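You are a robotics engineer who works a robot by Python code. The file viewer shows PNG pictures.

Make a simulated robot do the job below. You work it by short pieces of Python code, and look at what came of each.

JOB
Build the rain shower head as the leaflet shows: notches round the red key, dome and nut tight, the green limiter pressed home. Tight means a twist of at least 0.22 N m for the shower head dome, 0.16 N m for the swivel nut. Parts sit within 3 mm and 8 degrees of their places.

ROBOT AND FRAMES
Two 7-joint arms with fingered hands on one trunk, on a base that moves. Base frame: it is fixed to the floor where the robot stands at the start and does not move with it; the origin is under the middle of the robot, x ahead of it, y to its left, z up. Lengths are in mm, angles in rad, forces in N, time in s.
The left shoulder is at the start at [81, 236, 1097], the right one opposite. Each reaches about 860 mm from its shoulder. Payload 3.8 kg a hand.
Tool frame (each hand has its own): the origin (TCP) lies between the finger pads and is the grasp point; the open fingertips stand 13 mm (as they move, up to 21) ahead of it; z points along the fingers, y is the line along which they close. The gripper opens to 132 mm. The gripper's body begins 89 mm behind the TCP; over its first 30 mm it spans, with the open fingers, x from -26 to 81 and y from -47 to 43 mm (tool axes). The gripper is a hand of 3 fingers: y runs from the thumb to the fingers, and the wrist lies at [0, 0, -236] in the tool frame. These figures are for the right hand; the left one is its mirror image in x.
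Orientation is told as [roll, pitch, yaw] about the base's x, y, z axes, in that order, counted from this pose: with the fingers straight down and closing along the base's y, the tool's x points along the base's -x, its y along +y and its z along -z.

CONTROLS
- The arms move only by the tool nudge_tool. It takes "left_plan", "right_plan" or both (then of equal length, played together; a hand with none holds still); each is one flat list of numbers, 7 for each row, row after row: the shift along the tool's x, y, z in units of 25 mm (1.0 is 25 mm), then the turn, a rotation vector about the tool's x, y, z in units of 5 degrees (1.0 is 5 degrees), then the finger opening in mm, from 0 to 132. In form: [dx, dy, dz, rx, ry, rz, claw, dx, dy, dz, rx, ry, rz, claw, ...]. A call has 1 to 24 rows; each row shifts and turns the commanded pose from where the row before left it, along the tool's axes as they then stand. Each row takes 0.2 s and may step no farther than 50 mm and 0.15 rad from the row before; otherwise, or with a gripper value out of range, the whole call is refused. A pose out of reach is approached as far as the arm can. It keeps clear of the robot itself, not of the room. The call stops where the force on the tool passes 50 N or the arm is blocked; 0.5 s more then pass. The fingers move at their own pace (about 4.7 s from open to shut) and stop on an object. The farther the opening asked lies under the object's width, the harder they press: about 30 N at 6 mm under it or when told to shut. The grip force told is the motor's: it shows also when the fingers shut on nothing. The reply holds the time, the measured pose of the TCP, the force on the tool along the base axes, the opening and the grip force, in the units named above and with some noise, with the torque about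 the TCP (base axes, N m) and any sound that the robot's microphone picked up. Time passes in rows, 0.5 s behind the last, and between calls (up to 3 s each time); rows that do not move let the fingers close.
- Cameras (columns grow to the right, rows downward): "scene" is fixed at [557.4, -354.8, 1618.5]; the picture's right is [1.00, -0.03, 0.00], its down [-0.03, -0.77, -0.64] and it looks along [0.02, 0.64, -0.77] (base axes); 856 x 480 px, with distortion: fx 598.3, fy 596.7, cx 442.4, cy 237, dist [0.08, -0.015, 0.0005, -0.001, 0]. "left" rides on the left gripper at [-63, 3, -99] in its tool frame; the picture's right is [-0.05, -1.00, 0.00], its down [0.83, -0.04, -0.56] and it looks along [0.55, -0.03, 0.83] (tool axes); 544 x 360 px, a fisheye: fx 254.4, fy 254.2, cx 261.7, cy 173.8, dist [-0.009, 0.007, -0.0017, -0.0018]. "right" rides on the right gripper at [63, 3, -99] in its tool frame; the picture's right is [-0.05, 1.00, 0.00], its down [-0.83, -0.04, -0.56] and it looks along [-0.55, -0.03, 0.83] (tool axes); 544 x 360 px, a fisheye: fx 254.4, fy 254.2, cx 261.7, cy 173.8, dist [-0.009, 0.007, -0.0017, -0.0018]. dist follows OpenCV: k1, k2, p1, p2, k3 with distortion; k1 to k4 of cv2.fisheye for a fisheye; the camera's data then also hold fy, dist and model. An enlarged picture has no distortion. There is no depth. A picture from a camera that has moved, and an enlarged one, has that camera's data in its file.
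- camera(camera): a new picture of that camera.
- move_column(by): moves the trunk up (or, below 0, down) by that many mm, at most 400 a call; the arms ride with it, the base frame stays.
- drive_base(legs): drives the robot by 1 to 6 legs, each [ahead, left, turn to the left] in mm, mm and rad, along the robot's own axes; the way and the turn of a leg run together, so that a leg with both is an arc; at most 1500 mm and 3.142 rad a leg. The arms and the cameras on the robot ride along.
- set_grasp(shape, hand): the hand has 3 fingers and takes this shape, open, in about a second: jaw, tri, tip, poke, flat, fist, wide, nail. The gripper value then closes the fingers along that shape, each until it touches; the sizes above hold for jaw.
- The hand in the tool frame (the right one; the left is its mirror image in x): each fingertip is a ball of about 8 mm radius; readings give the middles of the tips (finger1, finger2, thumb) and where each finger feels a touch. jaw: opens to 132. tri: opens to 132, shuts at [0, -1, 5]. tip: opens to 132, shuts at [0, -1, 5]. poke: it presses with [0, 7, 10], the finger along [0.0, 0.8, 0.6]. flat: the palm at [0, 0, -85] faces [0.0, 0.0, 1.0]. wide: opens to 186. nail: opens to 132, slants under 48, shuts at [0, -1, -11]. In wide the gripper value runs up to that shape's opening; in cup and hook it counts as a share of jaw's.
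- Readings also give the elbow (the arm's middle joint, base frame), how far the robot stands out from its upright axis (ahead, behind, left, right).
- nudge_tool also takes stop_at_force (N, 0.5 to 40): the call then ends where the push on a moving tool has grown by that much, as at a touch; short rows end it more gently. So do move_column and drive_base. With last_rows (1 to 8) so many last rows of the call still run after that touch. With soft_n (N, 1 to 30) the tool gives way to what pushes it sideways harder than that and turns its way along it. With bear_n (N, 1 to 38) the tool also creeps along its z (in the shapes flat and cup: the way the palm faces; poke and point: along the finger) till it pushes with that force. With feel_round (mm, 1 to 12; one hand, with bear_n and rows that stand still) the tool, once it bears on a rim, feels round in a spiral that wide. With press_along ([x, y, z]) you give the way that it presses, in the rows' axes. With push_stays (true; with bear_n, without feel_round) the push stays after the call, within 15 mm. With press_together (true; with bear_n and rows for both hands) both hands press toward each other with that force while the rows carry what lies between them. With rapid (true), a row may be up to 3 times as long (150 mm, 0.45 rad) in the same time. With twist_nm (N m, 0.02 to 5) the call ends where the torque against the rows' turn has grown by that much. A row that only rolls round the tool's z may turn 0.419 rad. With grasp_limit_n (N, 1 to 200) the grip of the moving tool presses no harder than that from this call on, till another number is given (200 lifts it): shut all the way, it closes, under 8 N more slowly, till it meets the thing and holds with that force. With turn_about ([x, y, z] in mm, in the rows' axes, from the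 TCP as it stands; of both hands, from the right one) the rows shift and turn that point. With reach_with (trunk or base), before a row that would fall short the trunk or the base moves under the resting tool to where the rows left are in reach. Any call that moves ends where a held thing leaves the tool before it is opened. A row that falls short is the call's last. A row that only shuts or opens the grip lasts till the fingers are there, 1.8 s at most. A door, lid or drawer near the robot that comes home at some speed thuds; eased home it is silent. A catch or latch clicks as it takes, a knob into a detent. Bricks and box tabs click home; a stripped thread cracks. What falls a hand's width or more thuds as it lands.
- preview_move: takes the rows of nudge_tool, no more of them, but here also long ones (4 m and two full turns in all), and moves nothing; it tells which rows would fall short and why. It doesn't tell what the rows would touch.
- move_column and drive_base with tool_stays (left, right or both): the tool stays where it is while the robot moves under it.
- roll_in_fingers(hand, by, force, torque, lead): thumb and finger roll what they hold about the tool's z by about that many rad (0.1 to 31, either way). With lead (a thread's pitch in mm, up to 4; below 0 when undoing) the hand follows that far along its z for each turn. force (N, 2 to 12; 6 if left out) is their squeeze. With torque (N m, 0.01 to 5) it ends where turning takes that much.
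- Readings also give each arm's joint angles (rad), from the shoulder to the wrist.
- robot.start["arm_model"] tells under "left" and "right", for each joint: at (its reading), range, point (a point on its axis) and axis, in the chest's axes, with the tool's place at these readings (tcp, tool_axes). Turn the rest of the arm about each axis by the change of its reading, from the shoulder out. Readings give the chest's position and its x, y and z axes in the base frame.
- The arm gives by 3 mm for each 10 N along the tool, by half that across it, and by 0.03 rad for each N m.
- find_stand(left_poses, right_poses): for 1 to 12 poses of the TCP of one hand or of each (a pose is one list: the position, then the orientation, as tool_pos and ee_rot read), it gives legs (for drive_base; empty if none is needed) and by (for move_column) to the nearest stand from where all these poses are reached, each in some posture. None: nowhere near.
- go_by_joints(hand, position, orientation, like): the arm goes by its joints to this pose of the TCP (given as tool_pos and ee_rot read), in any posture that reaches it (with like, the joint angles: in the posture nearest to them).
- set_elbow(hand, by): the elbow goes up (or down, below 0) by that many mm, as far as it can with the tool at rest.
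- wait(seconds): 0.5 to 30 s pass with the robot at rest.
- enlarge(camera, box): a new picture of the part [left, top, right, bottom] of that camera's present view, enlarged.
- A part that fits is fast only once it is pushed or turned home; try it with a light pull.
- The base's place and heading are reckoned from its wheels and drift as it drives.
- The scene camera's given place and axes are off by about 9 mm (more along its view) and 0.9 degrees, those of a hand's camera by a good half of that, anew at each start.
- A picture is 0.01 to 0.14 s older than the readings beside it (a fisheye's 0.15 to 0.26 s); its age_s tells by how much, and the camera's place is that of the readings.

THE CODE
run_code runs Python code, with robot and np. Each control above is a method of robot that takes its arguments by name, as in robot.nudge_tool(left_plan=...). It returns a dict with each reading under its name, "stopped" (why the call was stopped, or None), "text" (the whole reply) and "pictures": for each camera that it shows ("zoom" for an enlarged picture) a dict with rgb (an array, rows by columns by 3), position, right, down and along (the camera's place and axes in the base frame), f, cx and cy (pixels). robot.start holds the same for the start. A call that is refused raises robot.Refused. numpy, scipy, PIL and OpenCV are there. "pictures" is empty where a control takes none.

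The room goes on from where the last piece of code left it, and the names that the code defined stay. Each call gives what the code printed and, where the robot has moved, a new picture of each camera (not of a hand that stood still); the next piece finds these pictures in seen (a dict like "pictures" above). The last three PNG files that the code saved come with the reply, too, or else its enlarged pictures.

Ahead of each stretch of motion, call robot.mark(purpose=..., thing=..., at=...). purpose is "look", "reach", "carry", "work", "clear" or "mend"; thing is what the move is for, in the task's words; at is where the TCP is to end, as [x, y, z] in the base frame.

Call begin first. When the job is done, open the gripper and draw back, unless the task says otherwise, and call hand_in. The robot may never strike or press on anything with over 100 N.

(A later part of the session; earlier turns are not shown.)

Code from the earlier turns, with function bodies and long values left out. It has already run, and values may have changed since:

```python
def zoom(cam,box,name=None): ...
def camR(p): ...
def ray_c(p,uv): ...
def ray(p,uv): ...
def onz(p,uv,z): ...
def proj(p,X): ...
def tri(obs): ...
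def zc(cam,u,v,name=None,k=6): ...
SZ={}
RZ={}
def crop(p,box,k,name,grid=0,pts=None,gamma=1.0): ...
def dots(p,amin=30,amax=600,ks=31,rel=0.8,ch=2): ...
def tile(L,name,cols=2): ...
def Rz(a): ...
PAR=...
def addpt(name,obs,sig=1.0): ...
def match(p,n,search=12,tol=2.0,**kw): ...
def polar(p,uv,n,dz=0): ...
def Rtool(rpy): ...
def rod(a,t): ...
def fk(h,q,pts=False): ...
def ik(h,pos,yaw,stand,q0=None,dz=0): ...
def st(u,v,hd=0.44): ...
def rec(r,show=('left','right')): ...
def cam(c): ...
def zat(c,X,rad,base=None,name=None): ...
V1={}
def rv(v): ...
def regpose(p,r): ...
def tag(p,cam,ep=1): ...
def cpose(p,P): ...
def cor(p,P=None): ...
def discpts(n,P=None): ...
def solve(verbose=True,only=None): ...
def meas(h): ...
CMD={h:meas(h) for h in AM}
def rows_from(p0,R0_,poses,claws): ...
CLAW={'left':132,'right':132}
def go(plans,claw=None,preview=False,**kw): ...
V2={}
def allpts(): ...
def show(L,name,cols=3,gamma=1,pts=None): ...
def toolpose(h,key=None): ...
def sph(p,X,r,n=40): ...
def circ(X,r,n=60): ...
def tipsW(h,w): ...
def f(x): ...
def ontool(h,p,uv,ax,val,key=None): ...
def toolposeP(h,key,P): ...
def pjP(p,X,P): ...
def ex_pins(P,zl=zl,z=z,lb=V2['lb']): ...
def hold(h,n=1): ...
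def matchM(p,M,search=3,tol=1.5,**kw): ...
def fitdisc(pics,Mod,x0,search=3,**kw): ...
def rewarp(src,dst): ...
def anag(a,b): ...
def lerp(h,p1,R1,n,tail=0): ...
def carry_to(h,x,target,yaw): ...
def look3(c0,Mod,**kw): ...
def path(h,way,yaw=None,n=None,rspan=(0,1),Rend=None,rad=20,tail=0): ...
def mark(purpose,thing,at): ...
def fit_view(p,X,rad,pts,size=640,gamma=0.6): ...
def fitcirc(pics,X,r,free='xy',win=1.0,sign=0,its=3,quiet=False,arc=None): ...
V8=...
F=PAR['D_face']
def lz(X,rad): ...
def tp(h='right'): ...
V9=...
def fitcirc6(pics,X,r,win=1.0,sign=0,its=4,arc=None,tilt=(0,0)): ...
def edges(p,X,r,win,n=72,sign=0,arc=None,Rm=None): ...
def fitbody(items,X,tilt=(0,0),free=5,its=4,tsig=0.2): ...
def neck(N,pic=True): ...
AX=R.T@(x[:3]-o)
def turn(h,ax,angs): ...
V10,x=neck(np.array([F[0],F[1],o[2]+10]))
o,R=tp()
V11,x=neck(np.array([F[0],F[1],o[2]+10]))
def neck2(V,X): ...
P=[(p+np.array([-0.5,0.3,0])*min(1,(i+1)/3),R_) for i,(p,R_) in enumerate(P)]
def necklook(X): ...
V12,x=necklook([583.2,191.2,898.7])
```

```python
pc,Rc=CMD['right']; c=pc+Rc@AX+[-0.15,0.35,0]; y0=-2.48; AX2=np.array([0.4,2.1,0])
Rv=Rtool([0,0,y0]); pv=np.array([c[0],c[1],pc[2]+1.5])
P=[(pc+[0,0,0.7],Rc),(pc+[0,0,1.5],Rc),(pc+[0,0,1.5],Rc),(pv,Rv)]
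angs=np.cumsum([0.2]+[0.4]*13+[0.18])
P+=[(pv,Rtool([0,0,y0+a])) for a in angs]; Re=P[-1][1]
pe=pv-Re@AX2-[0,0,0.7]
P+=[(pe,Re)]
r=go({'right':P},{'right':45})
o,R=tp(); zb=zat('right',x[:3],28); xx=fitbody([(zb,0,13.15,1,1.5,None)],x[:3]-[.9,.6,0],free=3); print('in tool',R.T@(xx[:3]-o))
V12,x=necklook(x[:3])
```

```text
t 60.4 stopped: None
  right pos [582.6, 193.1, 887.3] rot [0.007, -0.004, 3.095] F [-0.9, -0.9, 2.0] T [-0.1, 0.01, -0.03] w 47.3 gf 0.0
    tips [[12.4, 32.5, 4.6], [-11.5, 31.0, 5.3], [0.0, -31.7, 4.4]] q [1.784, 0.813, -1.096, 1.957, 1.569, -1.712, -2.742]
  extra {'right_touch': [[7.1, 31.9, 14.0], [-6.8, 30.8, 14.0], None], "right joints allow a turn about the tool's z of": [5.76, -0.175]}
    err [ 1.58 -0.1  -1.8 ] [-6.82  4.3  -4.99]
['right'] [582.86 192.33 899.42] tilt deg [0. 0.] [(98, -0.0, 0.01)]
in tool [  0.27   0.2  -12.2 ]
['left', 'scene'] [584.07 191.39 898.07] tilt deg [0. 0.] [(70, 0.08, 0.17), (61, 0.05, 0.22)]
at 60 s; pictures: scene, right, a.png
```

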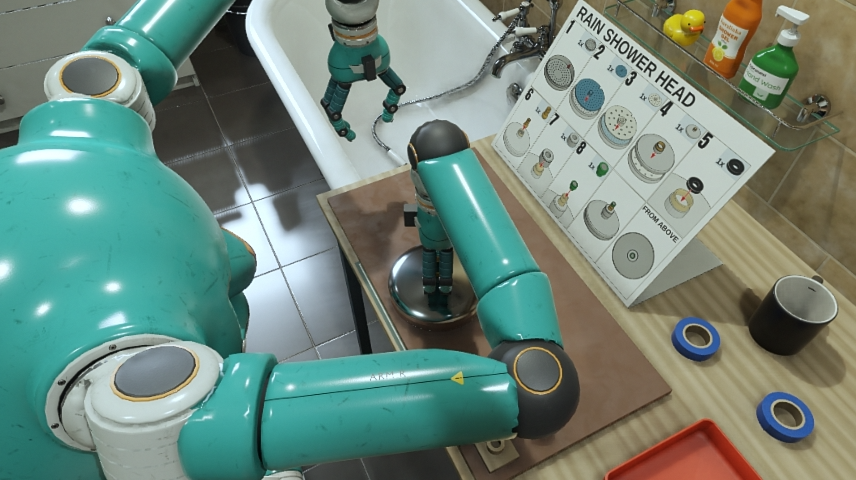

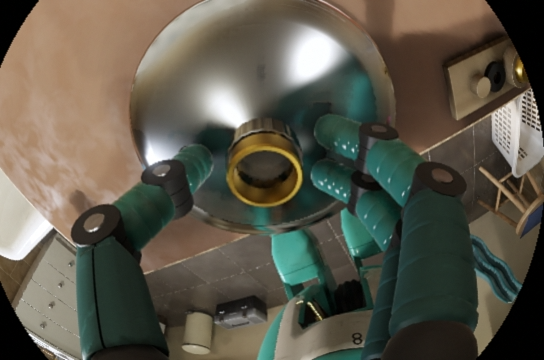

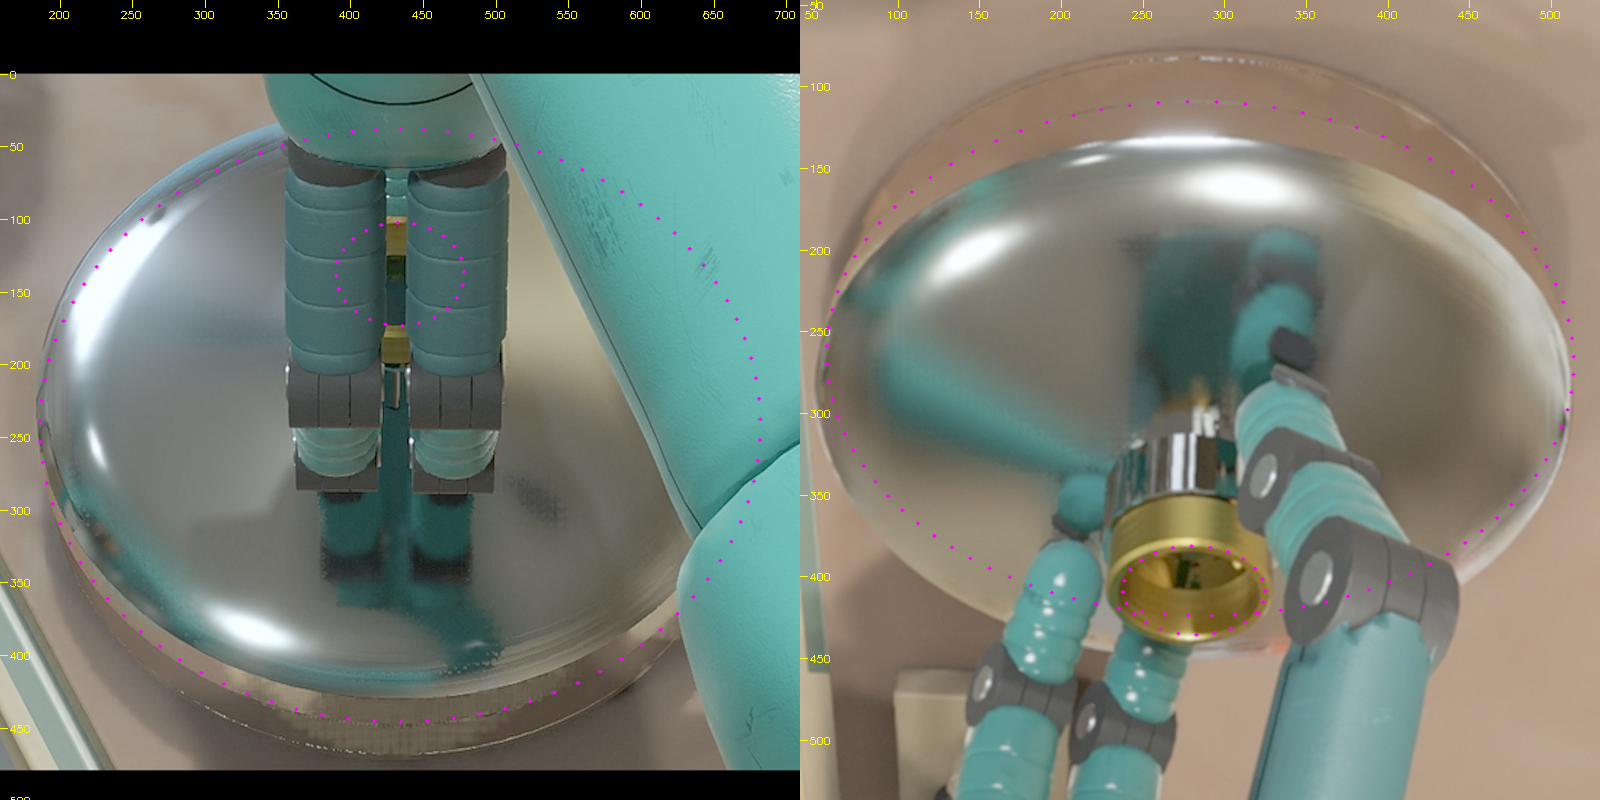

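```python
pc,Rc=CMD['right']; CMD['right']=(np.array([pc[0]+1.5,pc[1]-0.5,886.7]),Rc); pc=CMD['right'][0]
pn=pc+Rc@[0,-1.5,0]+[0,0,2.3]
r=go({'right':[(pn,Rc)]*2},{'right':0})
P=turn('right',AX2,-np.cumsum([0,0.05]+[0.10]*22))
r=go({'right':P},bear_n=8,twist_nm=0.27)
V12,x=necklook(x[:3]-[0.4,0.2,0.8])
```

```text
t 61.2 stopped: None
  right pos [582.5, 193.9, 890.6] rot [0.006, -0.004, 3.092] F [0.0, -2.1, 2.3] T [-0.08, 0.02, -0.01] w 34.2 gf 0.1
    tips [[12.6, 26.2, 5.3], [-12.2, 25.3, 4.7], [0.4, -24.8, 4.1]] q [1.789, 0.81, -1.096, 1.953, 1.571, -1.716, -2.738]
  extra {'right_touch': [[7.9, 24.7, 15.1], [-7.0, 24.2, 14.7], None], "right joints allow a turn about the tool's z of": [5.76, -0.175]}
    err [-0.08 -0.3   1.6 ] [-5.81  4.27 -7.99]
t 66.4 stopped: None
  right pos [584.1, 190.6, 889.4] rot [0.007, -0.003, 0.849] F [0.3, -4.7, 8.3] T [0.16, 0.2, 0.06] w 27.9 gf 30.1
    tips [[11.7, 20.3, 4.2], [-11.5, 21.5, 3.8], [0.1, -19.9, 3.0]] q [1.742, 0.812, -1.042, 1.967, 1.545, -1.744, -0.503]
  extra {'right_touch': [[8.2, 18.6, 7.4], [-8.3, 17.8, 8.1], [-0.1, -14.2, 3.0]], "right joints allow a turn about the tool's z of": [3.491, -2.443]}
    err [-0.63 -0.39  0.4 ] [ 6.88  3.28 -0.99]
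['left', 'scene'] [583.22 191.66 897.45] tilt deg [0. 0.] [(54, 0.08, 0.23), (61, -0.01, 0.03)]
at 66 s; pictures: scene, right, a.png
```

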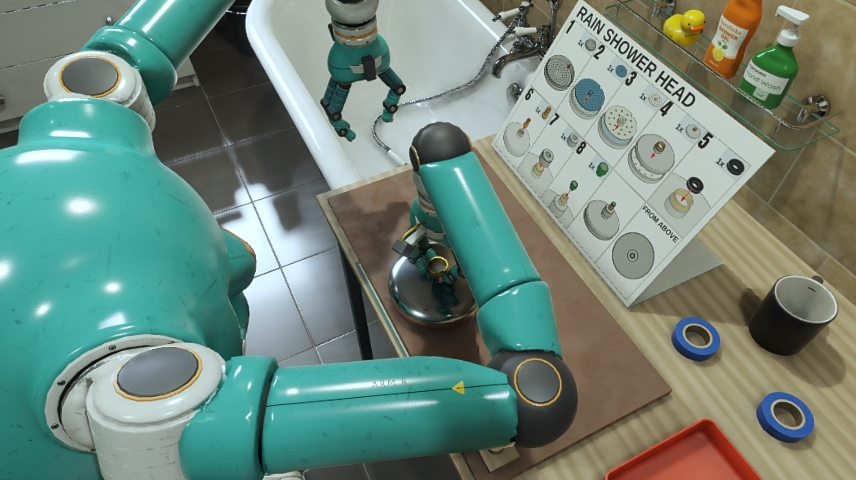

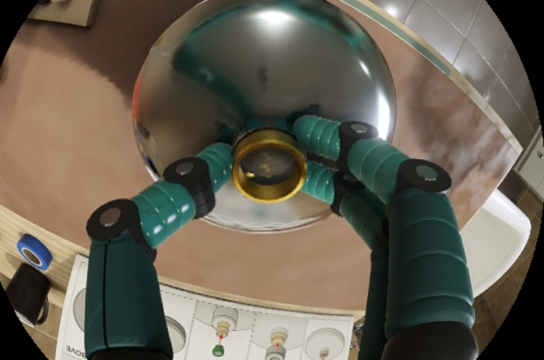

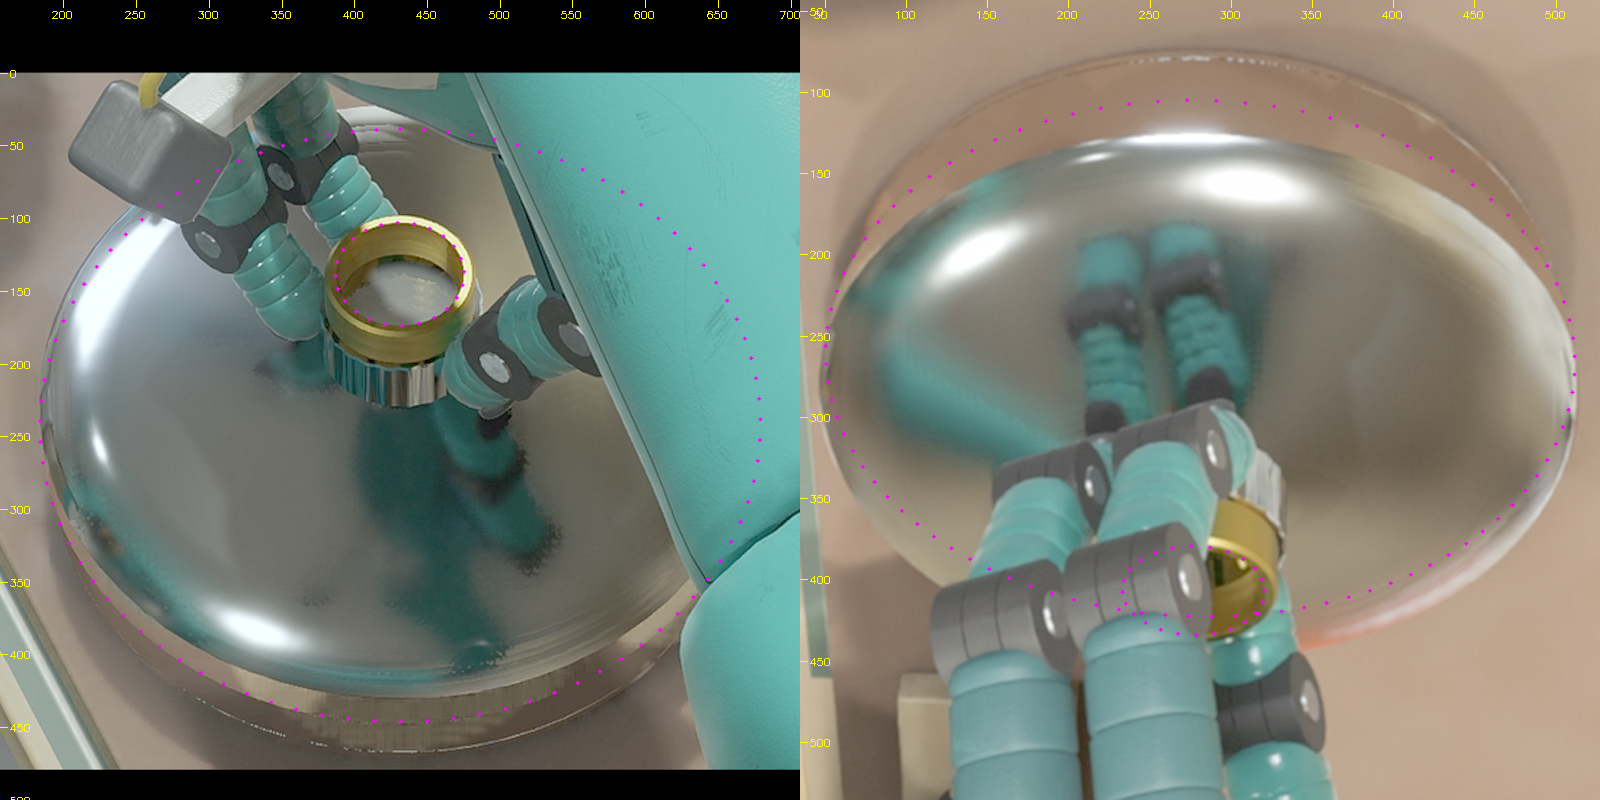

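```python
def shifted(P,d,k=3): return [(p+np.array(d)*min(1,(i+1)/k),R_) for i,(p,R_) in enumerate(P)]
P=shifted(turn('right',AX2,-np.cumsum([0.05]+[0.10]*23)),[0,-0.7,0])
r=go({'right':P},bear_n=8,twist_nm=0.25)
V12,x=necklook(x[:3]-[0,0.2,0.8])
```

```text
t 70.4 stopped: stopped in row 17 (right hand): the torque grew by the amount asked; the commanded pose is now the measured one
  right pos [580.3, 190.9, 887.3] rot [0.012, 0.007, -0.675] F [0.5, -0.8, 0.3] T [0.07, -0.11, 0.01] w 27.4 gf 30.1
    tips [[12.5, 20.6, 4.6], [-11.8, 21.3, 4.2], [0.1, -19.9, 3.0]] q [1.71, 0.794, -1.004, 1.99, 1.515, -1.775, 1.044]
  extra {'right_touch': [[8.5, 17.1, 4.6], [-8.0, 17.8, 6.8], [0.6, -14.1, 3.7]], "right joints allow a turn about the tool's z of": [1.92, -4.014], 'stopped in row 17 (right hand)': 'the torque grew by the amount asked; the commanded pose is now the measured one'}
    err [-0.52  0.07 -1.7 ] [ 12.12  -7.59 824.94]
['left', 'scene'] [583.02 192.42 897.8 ] tilt deg [0. 0.] [(72, -0.02, 0.04), (68, -0.04, 0.04)]
at 70 s; pictures: scene, right, a.png
```

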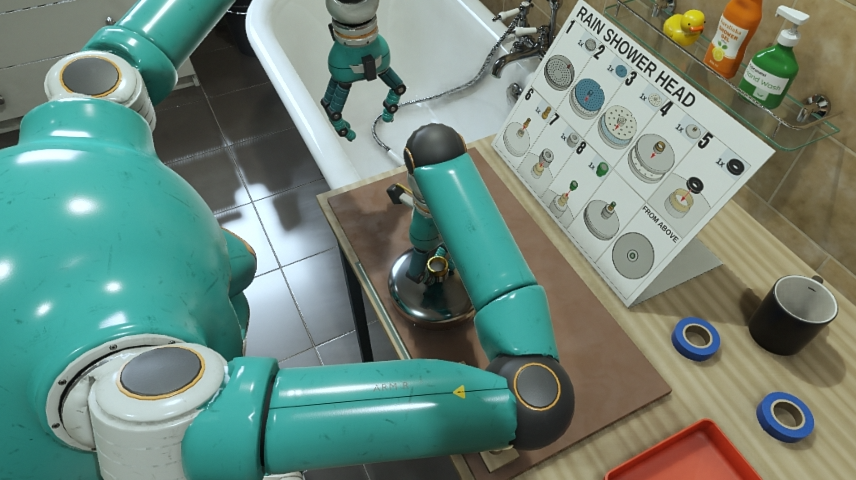

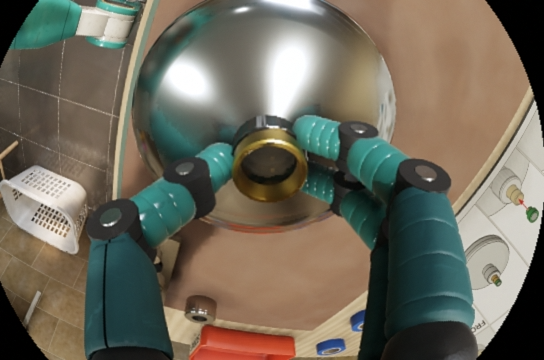

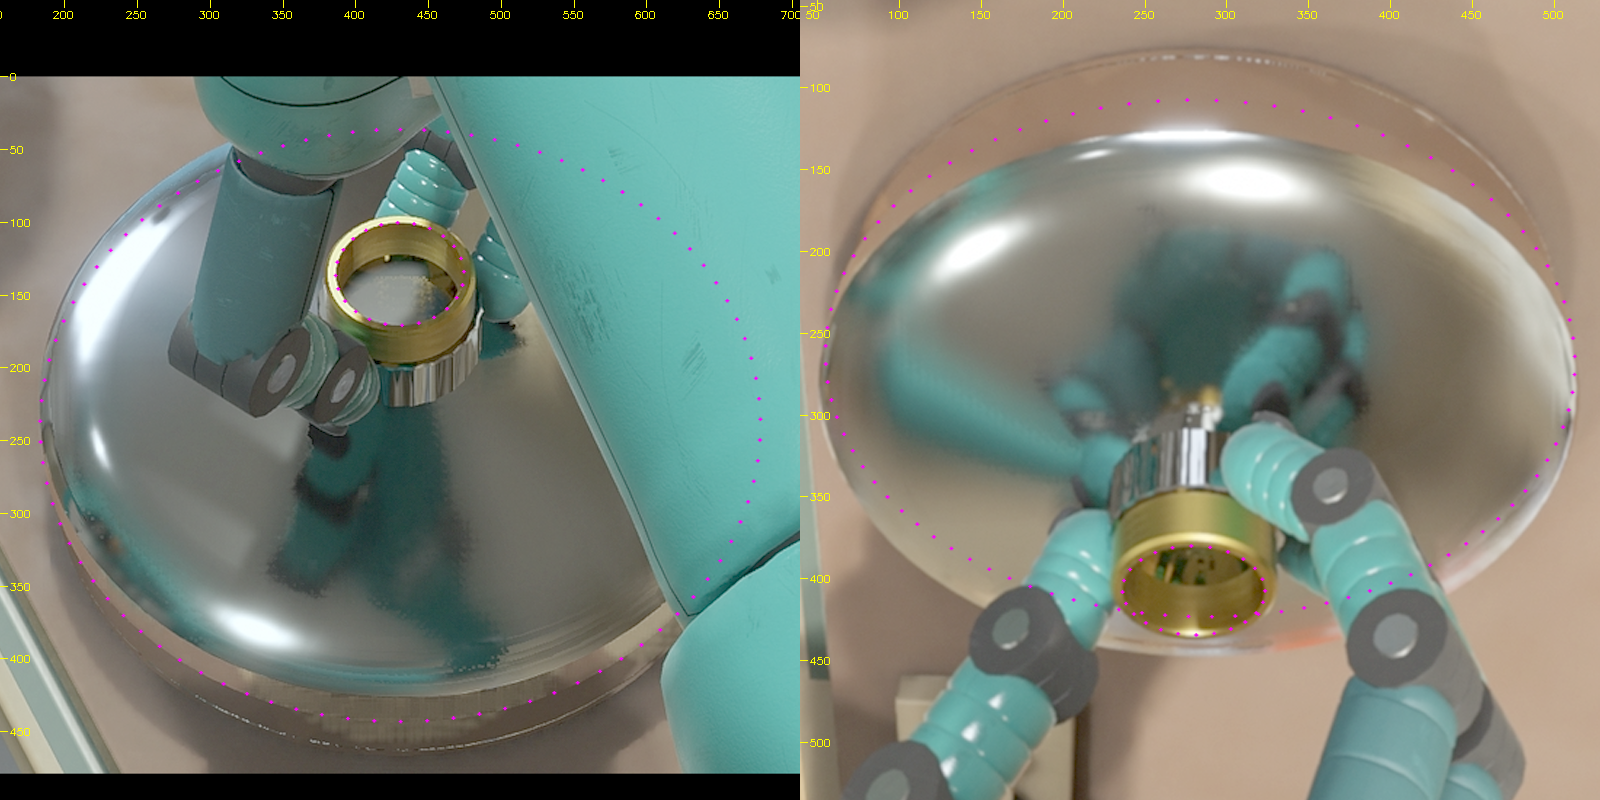

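```python
CMD['right']=meas('right')
P=turn('right',AX2,-np.cumsum([0,0,0.015,0.015,0.015,0.015]))
r=go({'right':P},bear_n=10,twist_nm=0.38)
```

```text
t 72.5 stopped: None
  right pos [580.1, 191.9, 888.0] rot [0.023, 0.004, -0.723] F [-1.2, -2.1, 10.1] T [0.19, -0.12, 0.39] w 27.4 gf 29.7
    tips [[12.5, 20.6, 4.6], [-11.8, 21.3, 4.2], [0.1, -19.9, 3.0]] q [1.709, 0.792, -1.004, 1.993, 1.504, -1.775, 1.091]
  extra {'right_touch': [[8.5, 17.0, 5.5], [-7.5, 19.1, 8.6], [0.5, -14.1, 3.0]], "right joints allow a turn about the tool's z of": [1.92, -4.014]}
    err [-0.09  0.94  0.7 ] [ 6.21 -9.56 11.94]
at 72 s; pictures: scene
```

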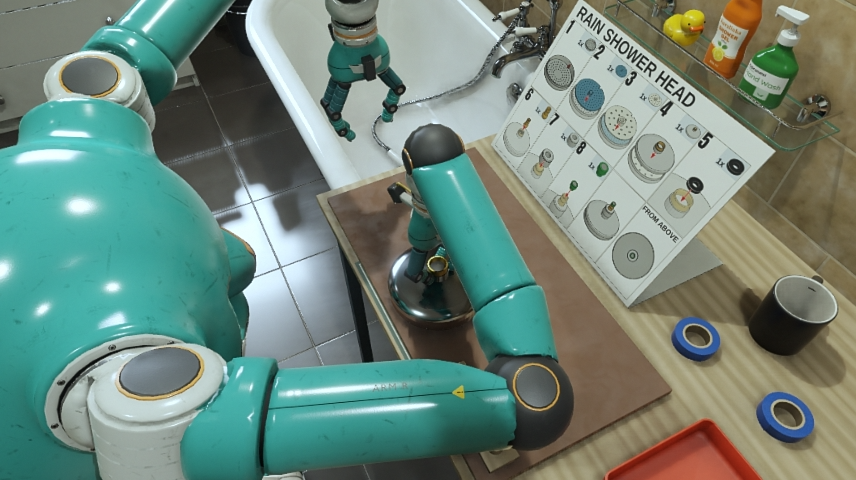

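```python
SP=[SZ['strip'],RZ['strip'],V1['right','strip'],V8['ls']]
GP=[SZ['strip2'],RZ['strip'],V2['rs']]
wa=fitcirc(SP[:3],PAR['P_washer'],12.4,'xyzr',win=0.8)
for p in SP: fitcirc([p],PAR['P_washer'],12.4,'xyr',win=0.6)
print('stem'); stm=fitcirc(SP+[V2['rs']],PAR['P_stem'],7.2,'xyzr',sign=1,win=0.8)
print('green'); gr=fitcirc(GP,PAR['P_green'],6.6,'xyzr',sign=(-1,0,-1),win=0.8)
print('cup'); cu=fitcirc(GP,PAR['P_cup'],7.4,'xyzr',sign=1,win=0.8)
print('nut'); nu=fitcirc([SZ['strip2'],RZ['strip'],V2['rn']],PAR['P_nut'],10.3,'xyzr',win=0.8)
SC=np.mean([PAR['P_'+k] for k in 'ABCD'],0); print('strip centre',SC)
G=PAR['P_green']; S=PAR['P_stem']; NU=PAR['P_nut']; WA=PAR['P_washer']
pts=np.vstack([circ([SC[0],SC[1],SC[2]+12],17.5),circ(SC,17.5),circ([SC[0],SC[1],SC[2]+12],13),circ(WA,12.4,40),circ(WA-[0,0,5],12.4,40),circ(WA,5,20),circ(G-[0,0,.5],9.6,30),circ(G-[0,0,9],9.6,30),circ([G[0],G[1],SC[2]],6.8,24),circ(S-[0,0,1],9.5,24),circ(S-[0,0,13],9.5,24),circ(PAR['P_cup'],12,36),circ(PAR['P_peg'],8.2,24),circ(NU-[0,0,2],21,48),circ([NU[0],NU[1],831.8],21,48)])
tile([fit_view(p,SC+[5,-8,15],55,pts,900,0.6) for p in SP[:3]+[V2['rs']]],'a.png')
```

```text
['scene', 'right', 'right'] [614.13  12.27 844.19  11.98] n 195 med 0.153
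['scene'] [614.12  12.44 844.42  11.82] n 62 med 0.061
['right'] [613.83  12.19 844.42  11.93] n 72 med 0.046
['right'] [614.25  12.3  844.42  11.99] n 63 med 0.063
['left'] [614.07  12.13 844.42  12.01] n 56 med 0.071
stem
['scene', 'right', 'right', 'left', 'right'] [627.1  -13.64 881.23   6.68] n 307 med 0.076
green
['scene', 'right', 'right'] [638.11 -39.45 855.81   6.01] n 216 med 0.073
cup
['scene', 'right', 'right'] [647.99 -59.06 851.63   6.58] n 216 med 0.042
nut
['scene', 'right', 'right'] [707.58 -25.98 855.54   9.51] n 205 med 0.08
strip centre [627.21 -13.46 838.72]
at 72 s; pictures: a.png
```

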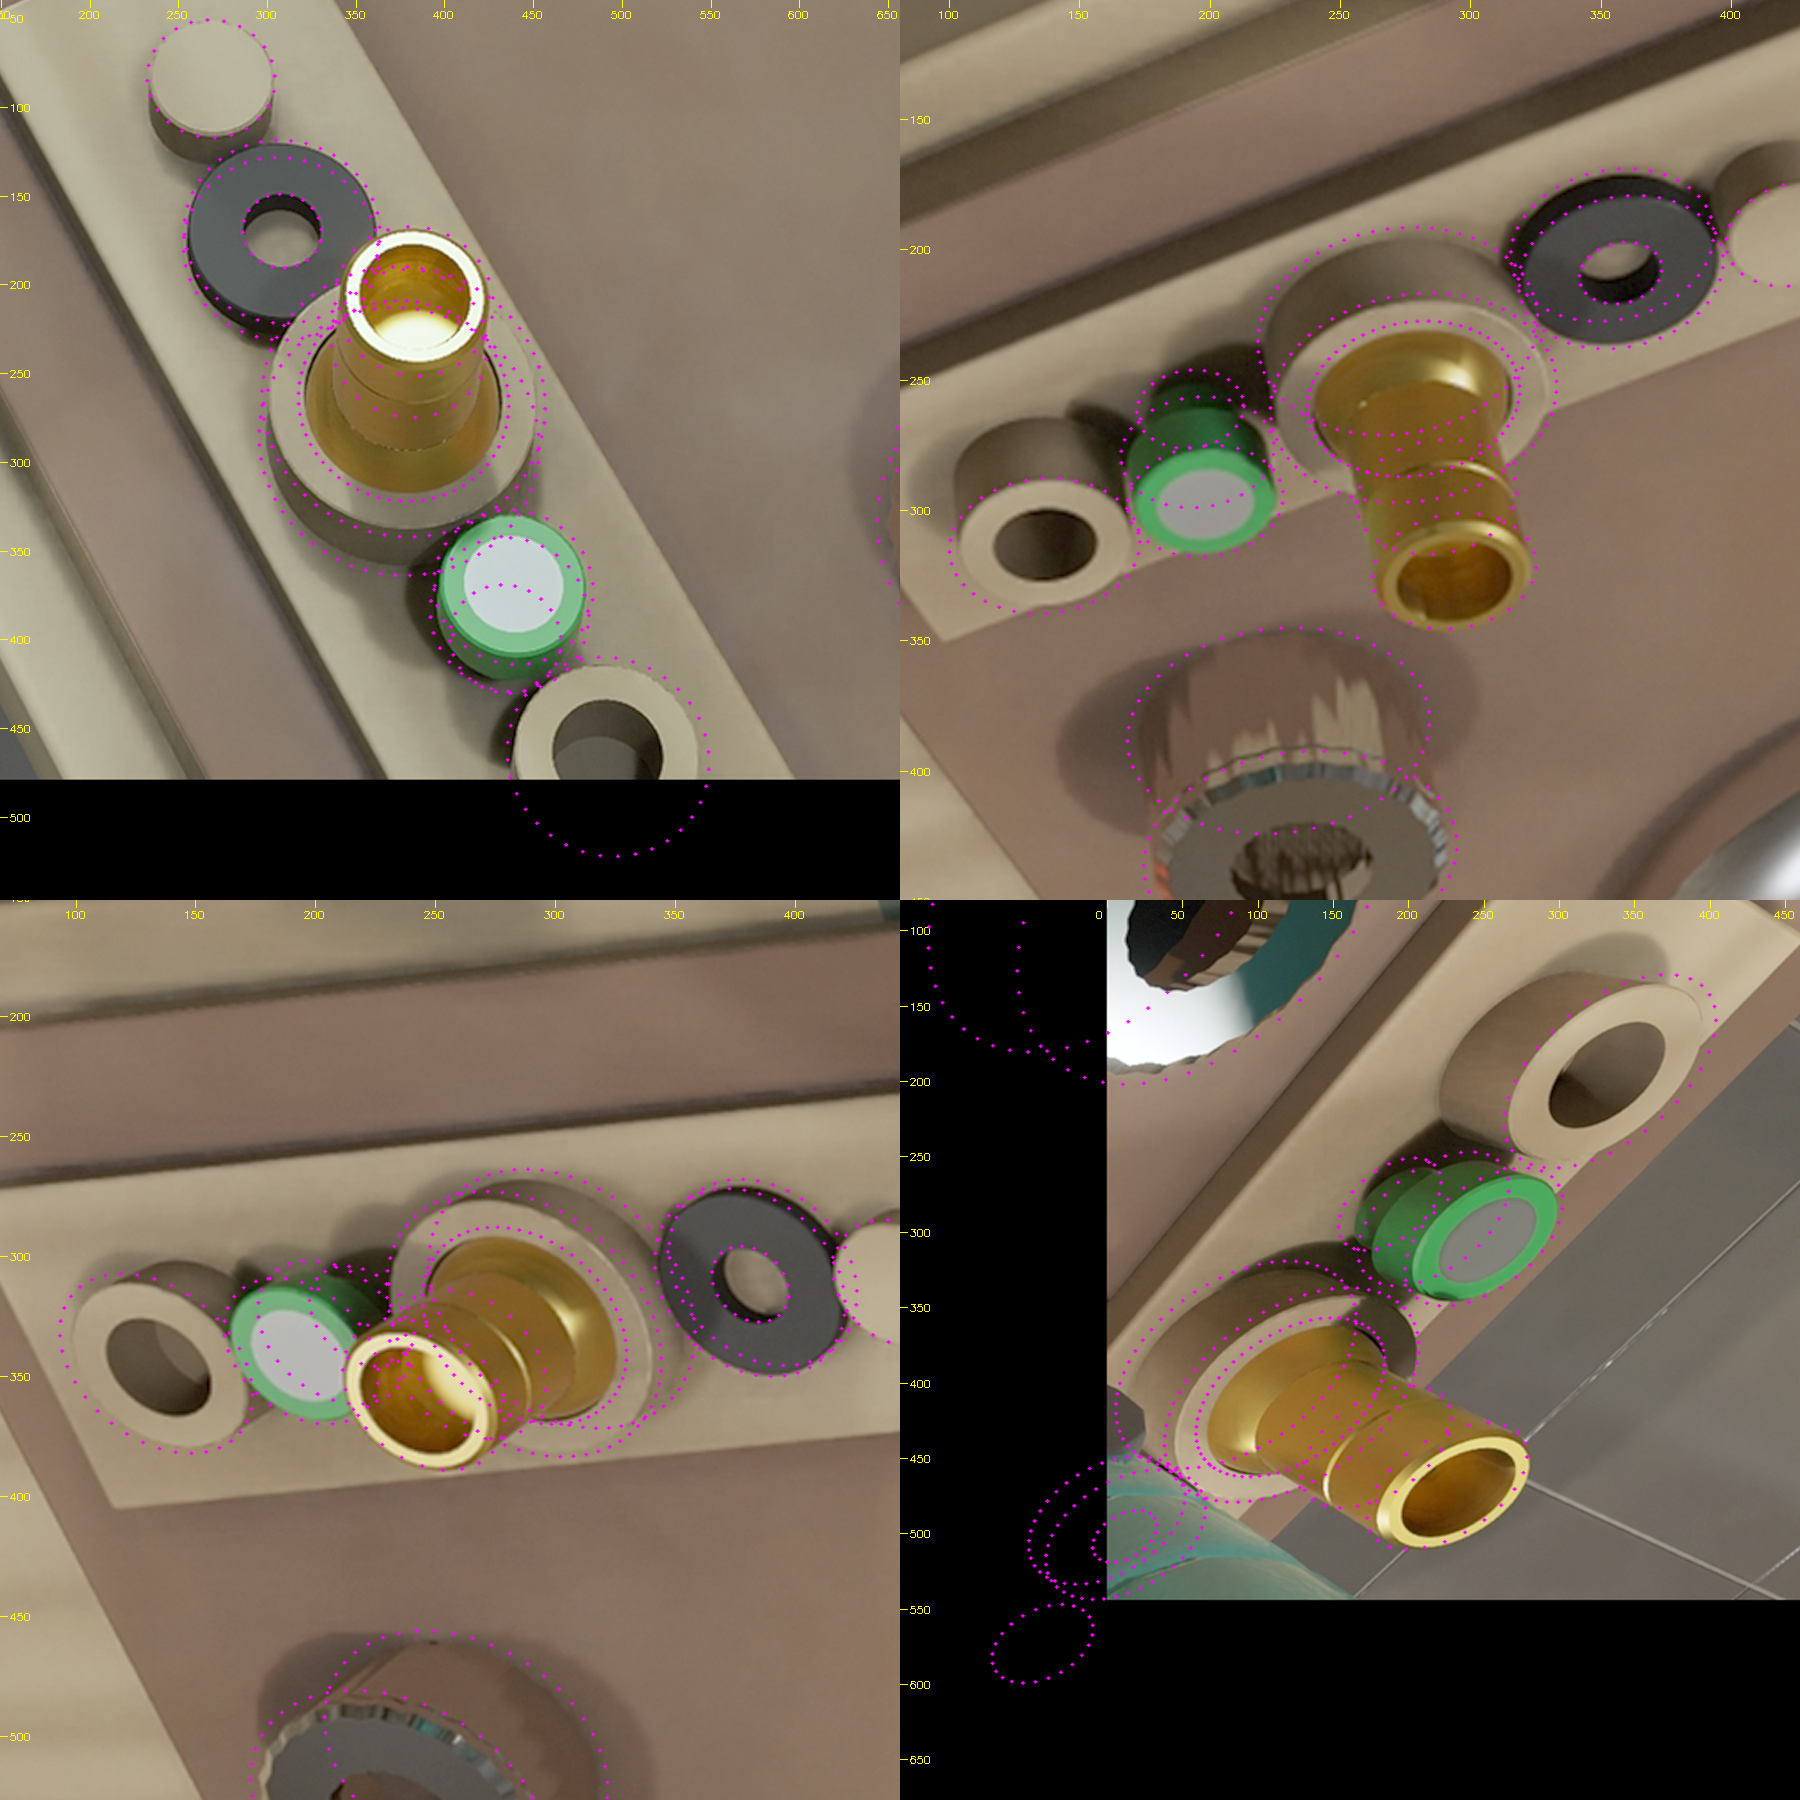

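```python
pc,Rc=CMD['right']; CMD['right']=(pc-[0,0,3],Rc); pc=CMD['right'][0]
mark('clear','shower head dome',[pc[0],pc[1]-10,940])
P=[(pc+[0,0,3],Rc),(pc+[0,0,4],Rc),(pc+[0,0,6],Rc)]
CMD0=CMD['right']; CMD['right']=P[-1]; P+=path('right',[[pc[0],pc[1],930],[pc[0]+4,pc[1]-25,945]],-0.85,n=6,rspan=(0.3,1)); CMD['right']=CMD0
r=go({'right':P},{'right':60})
r=rec(robot.set_grasp(shape='nail',hand='right'),('right',)); CLAW['right']=132
V13,x=necklook(x[:3])
```

```text
t 74.7 stopped: None
  right pos [585.5, 166.9, 945.6] rot [0.002, 0.0, -0.854] F [-0.1, 0.5, 0.1] T [-0.02, -0.04, -0.02] w 59.8 gf 0.0
    tips [[12.2, 38.4, 4.3], [-12.1, 38.1, 5.5], [-0.8, -39.0, 3.5]] q [1.873, 0.922, -1.044, 2.012, 1.709, -1.752, 1.208]
  extra {"right joints allow a turn about the tool's z of": [1.745, -4.189]}
    err [1.31 0.94 0.6 ] [ 1.32 -1.51 -4.  ]
t 75.6 stopped: None
  right pos [585.6, 167.2, 945.4] rot [0.0, -0.001, -0.854] F [0.7, -0.3, -0.1] T [0.01, 0.01, 0.0] w 125.2 gf 0.1
    tips [[12.3, 71.8, 5.3], [-12.0, 71.9, 6.2], [0.6, -74.1, 4.4]] q [1.874, 0.92, -1.044, 2.011, 1.709, -1.752, 1.208]
['left', 'scene'] [582.66 192.74 898.3 ] tilt deg [0. 0.] [(66, 0.05, 0.23), (100, -0.09, 0.09)]
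at 76 s; pictures: scene, right, a.png
```

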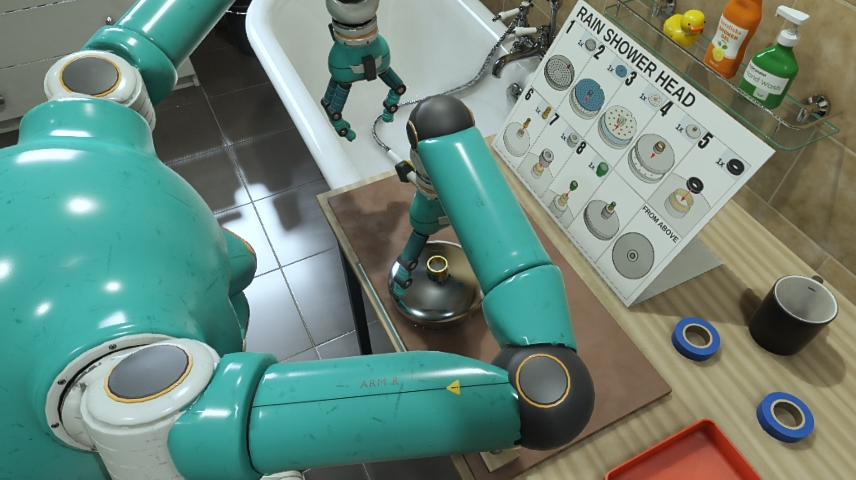

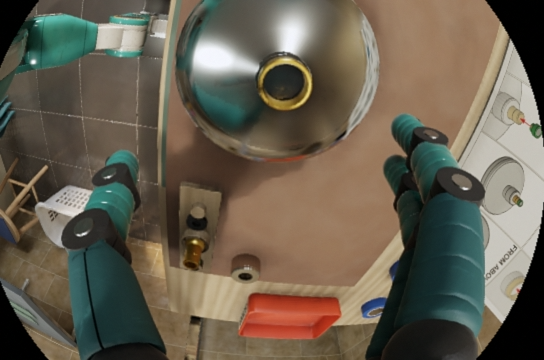

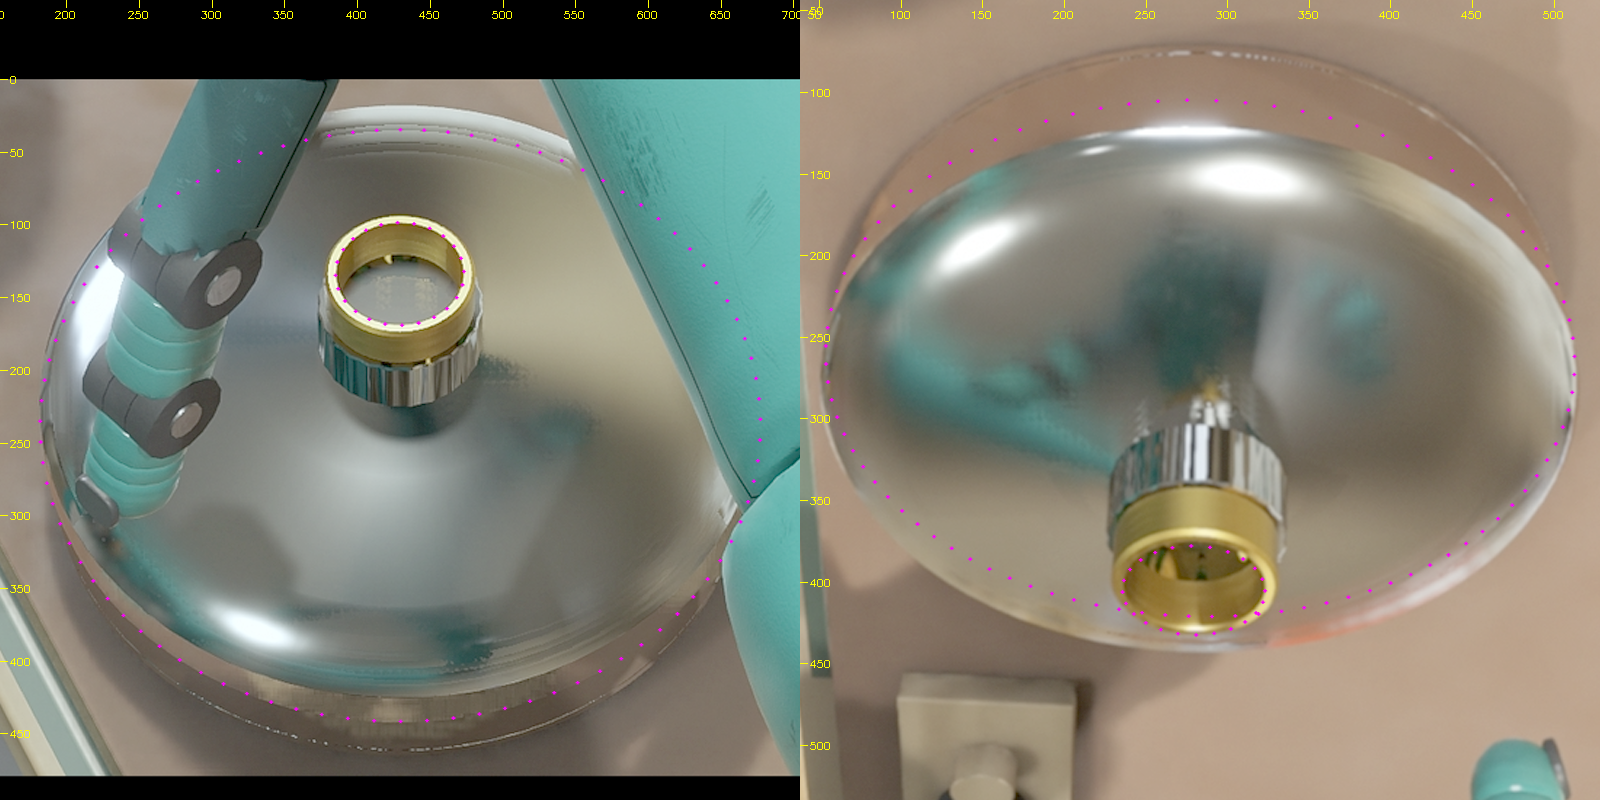

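```python
V13['r']=zat('right',x[:3],30); V13['rs']=zat('right',SC+[20,0,10],75)
fitbody([(V13['r'],0,13.15,1,1.5,None)],x[:3]-[.5,.5,0],free=3)
NK=fitbody([(V13['s'],0,13.15,1,0.9,None),(V13['l'],-10,16,(-1,-1,2),0.9,(1.0,3.1)),(V13['s'],-10,16,(-1,-1,2),0.9,(3.8,5.7))],x[:3],free=3)[:3]
a1=fit_view(V13['l'],NK,25,np.vstack([circ(NK,13.15,30),circ(NK-[0,0,10],16,30)])); a2=fit_view(V13['r'],NK,25,np.vstack([circ(NK,13.15,30),circ(NK-[0,0,16],13.15,30)]))
yw=-1.05; Rg=Rtool([0,0,yw]); WA=np.array([614.1,12.3,844.2]); g=WA-Rg@[0,0.5,0]
CMD['right']=(CMD['right'][0]+[1,0.7,0],CMD['right'][1])
mark('reach','black washer',[g[0],g[1],848])
r=go({'right':path('right',[[g[0]-3,g[1]+15,925],[g[0],g[1],872]],yw,n=16,rspan=(0,0.7),tail=2)},{'right':34})
o,R=tp(); Vw={'r':zat('right',o-[0,0,15],45),'l':lz(o-[0,0,10],55)}
tile([a1,a2,crop(V13['rs'],(0,0,544,544),1,None,50,pts=proj(cor(V13['rs']),allpts()))],'a.png',3)
tile([crop(Vw['r'],(0,0,544,544),1.7,None,50,gamma=0.7,pts=proj(cor(Vw['r']),circ(WA,12))),crop(Vw['l'],(0,0,544,544),1.7,None,50,gamma=0.7,pts=proj(cor(Vw['l']),circ(WA,12)))],'b.png')
```

```text
['right'] [581.45 193.54 898.25] tilt deg [0. 0.] [(88, -0.0, 0.02)]
['scene', 'left', 'scene'] [582.69 193.41 897.36] tilt deg [0. 0.] [(100, -0.07, 0.07), (48, 0.0, 0.14), (47, 0.29, 0.4)]
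t 79.4 stopped: None
  right pos [612.8, 12.2, 871.8] rot [0.001, 0.001, -1.05] F [-0.3, 0.1, 0.2] T [0.02, -0.01, -0.03] w 33.9 gf 0.1
    tips [[11.9, 25.3, -11.0], [-12.0, 24.5, -10.3], [0.7, -26.1, -12.0]] q [1.513, 1.426, -0.981, 2.307, 1.618, -1.56, 1.129]
  extra {'left_mean force': [-0.65, 0.1, 0.02], 'right_mean force': [-0.11, -0.01, 0.17], "right joints allow a turn about the tool's z of": [1.745, -4.014]}
    err [-0.87  0.15 -0.2 ] [ 1.36 -0.37 -0.  ]
at 79 s; pictures: scene, right, a.png, b.png
```

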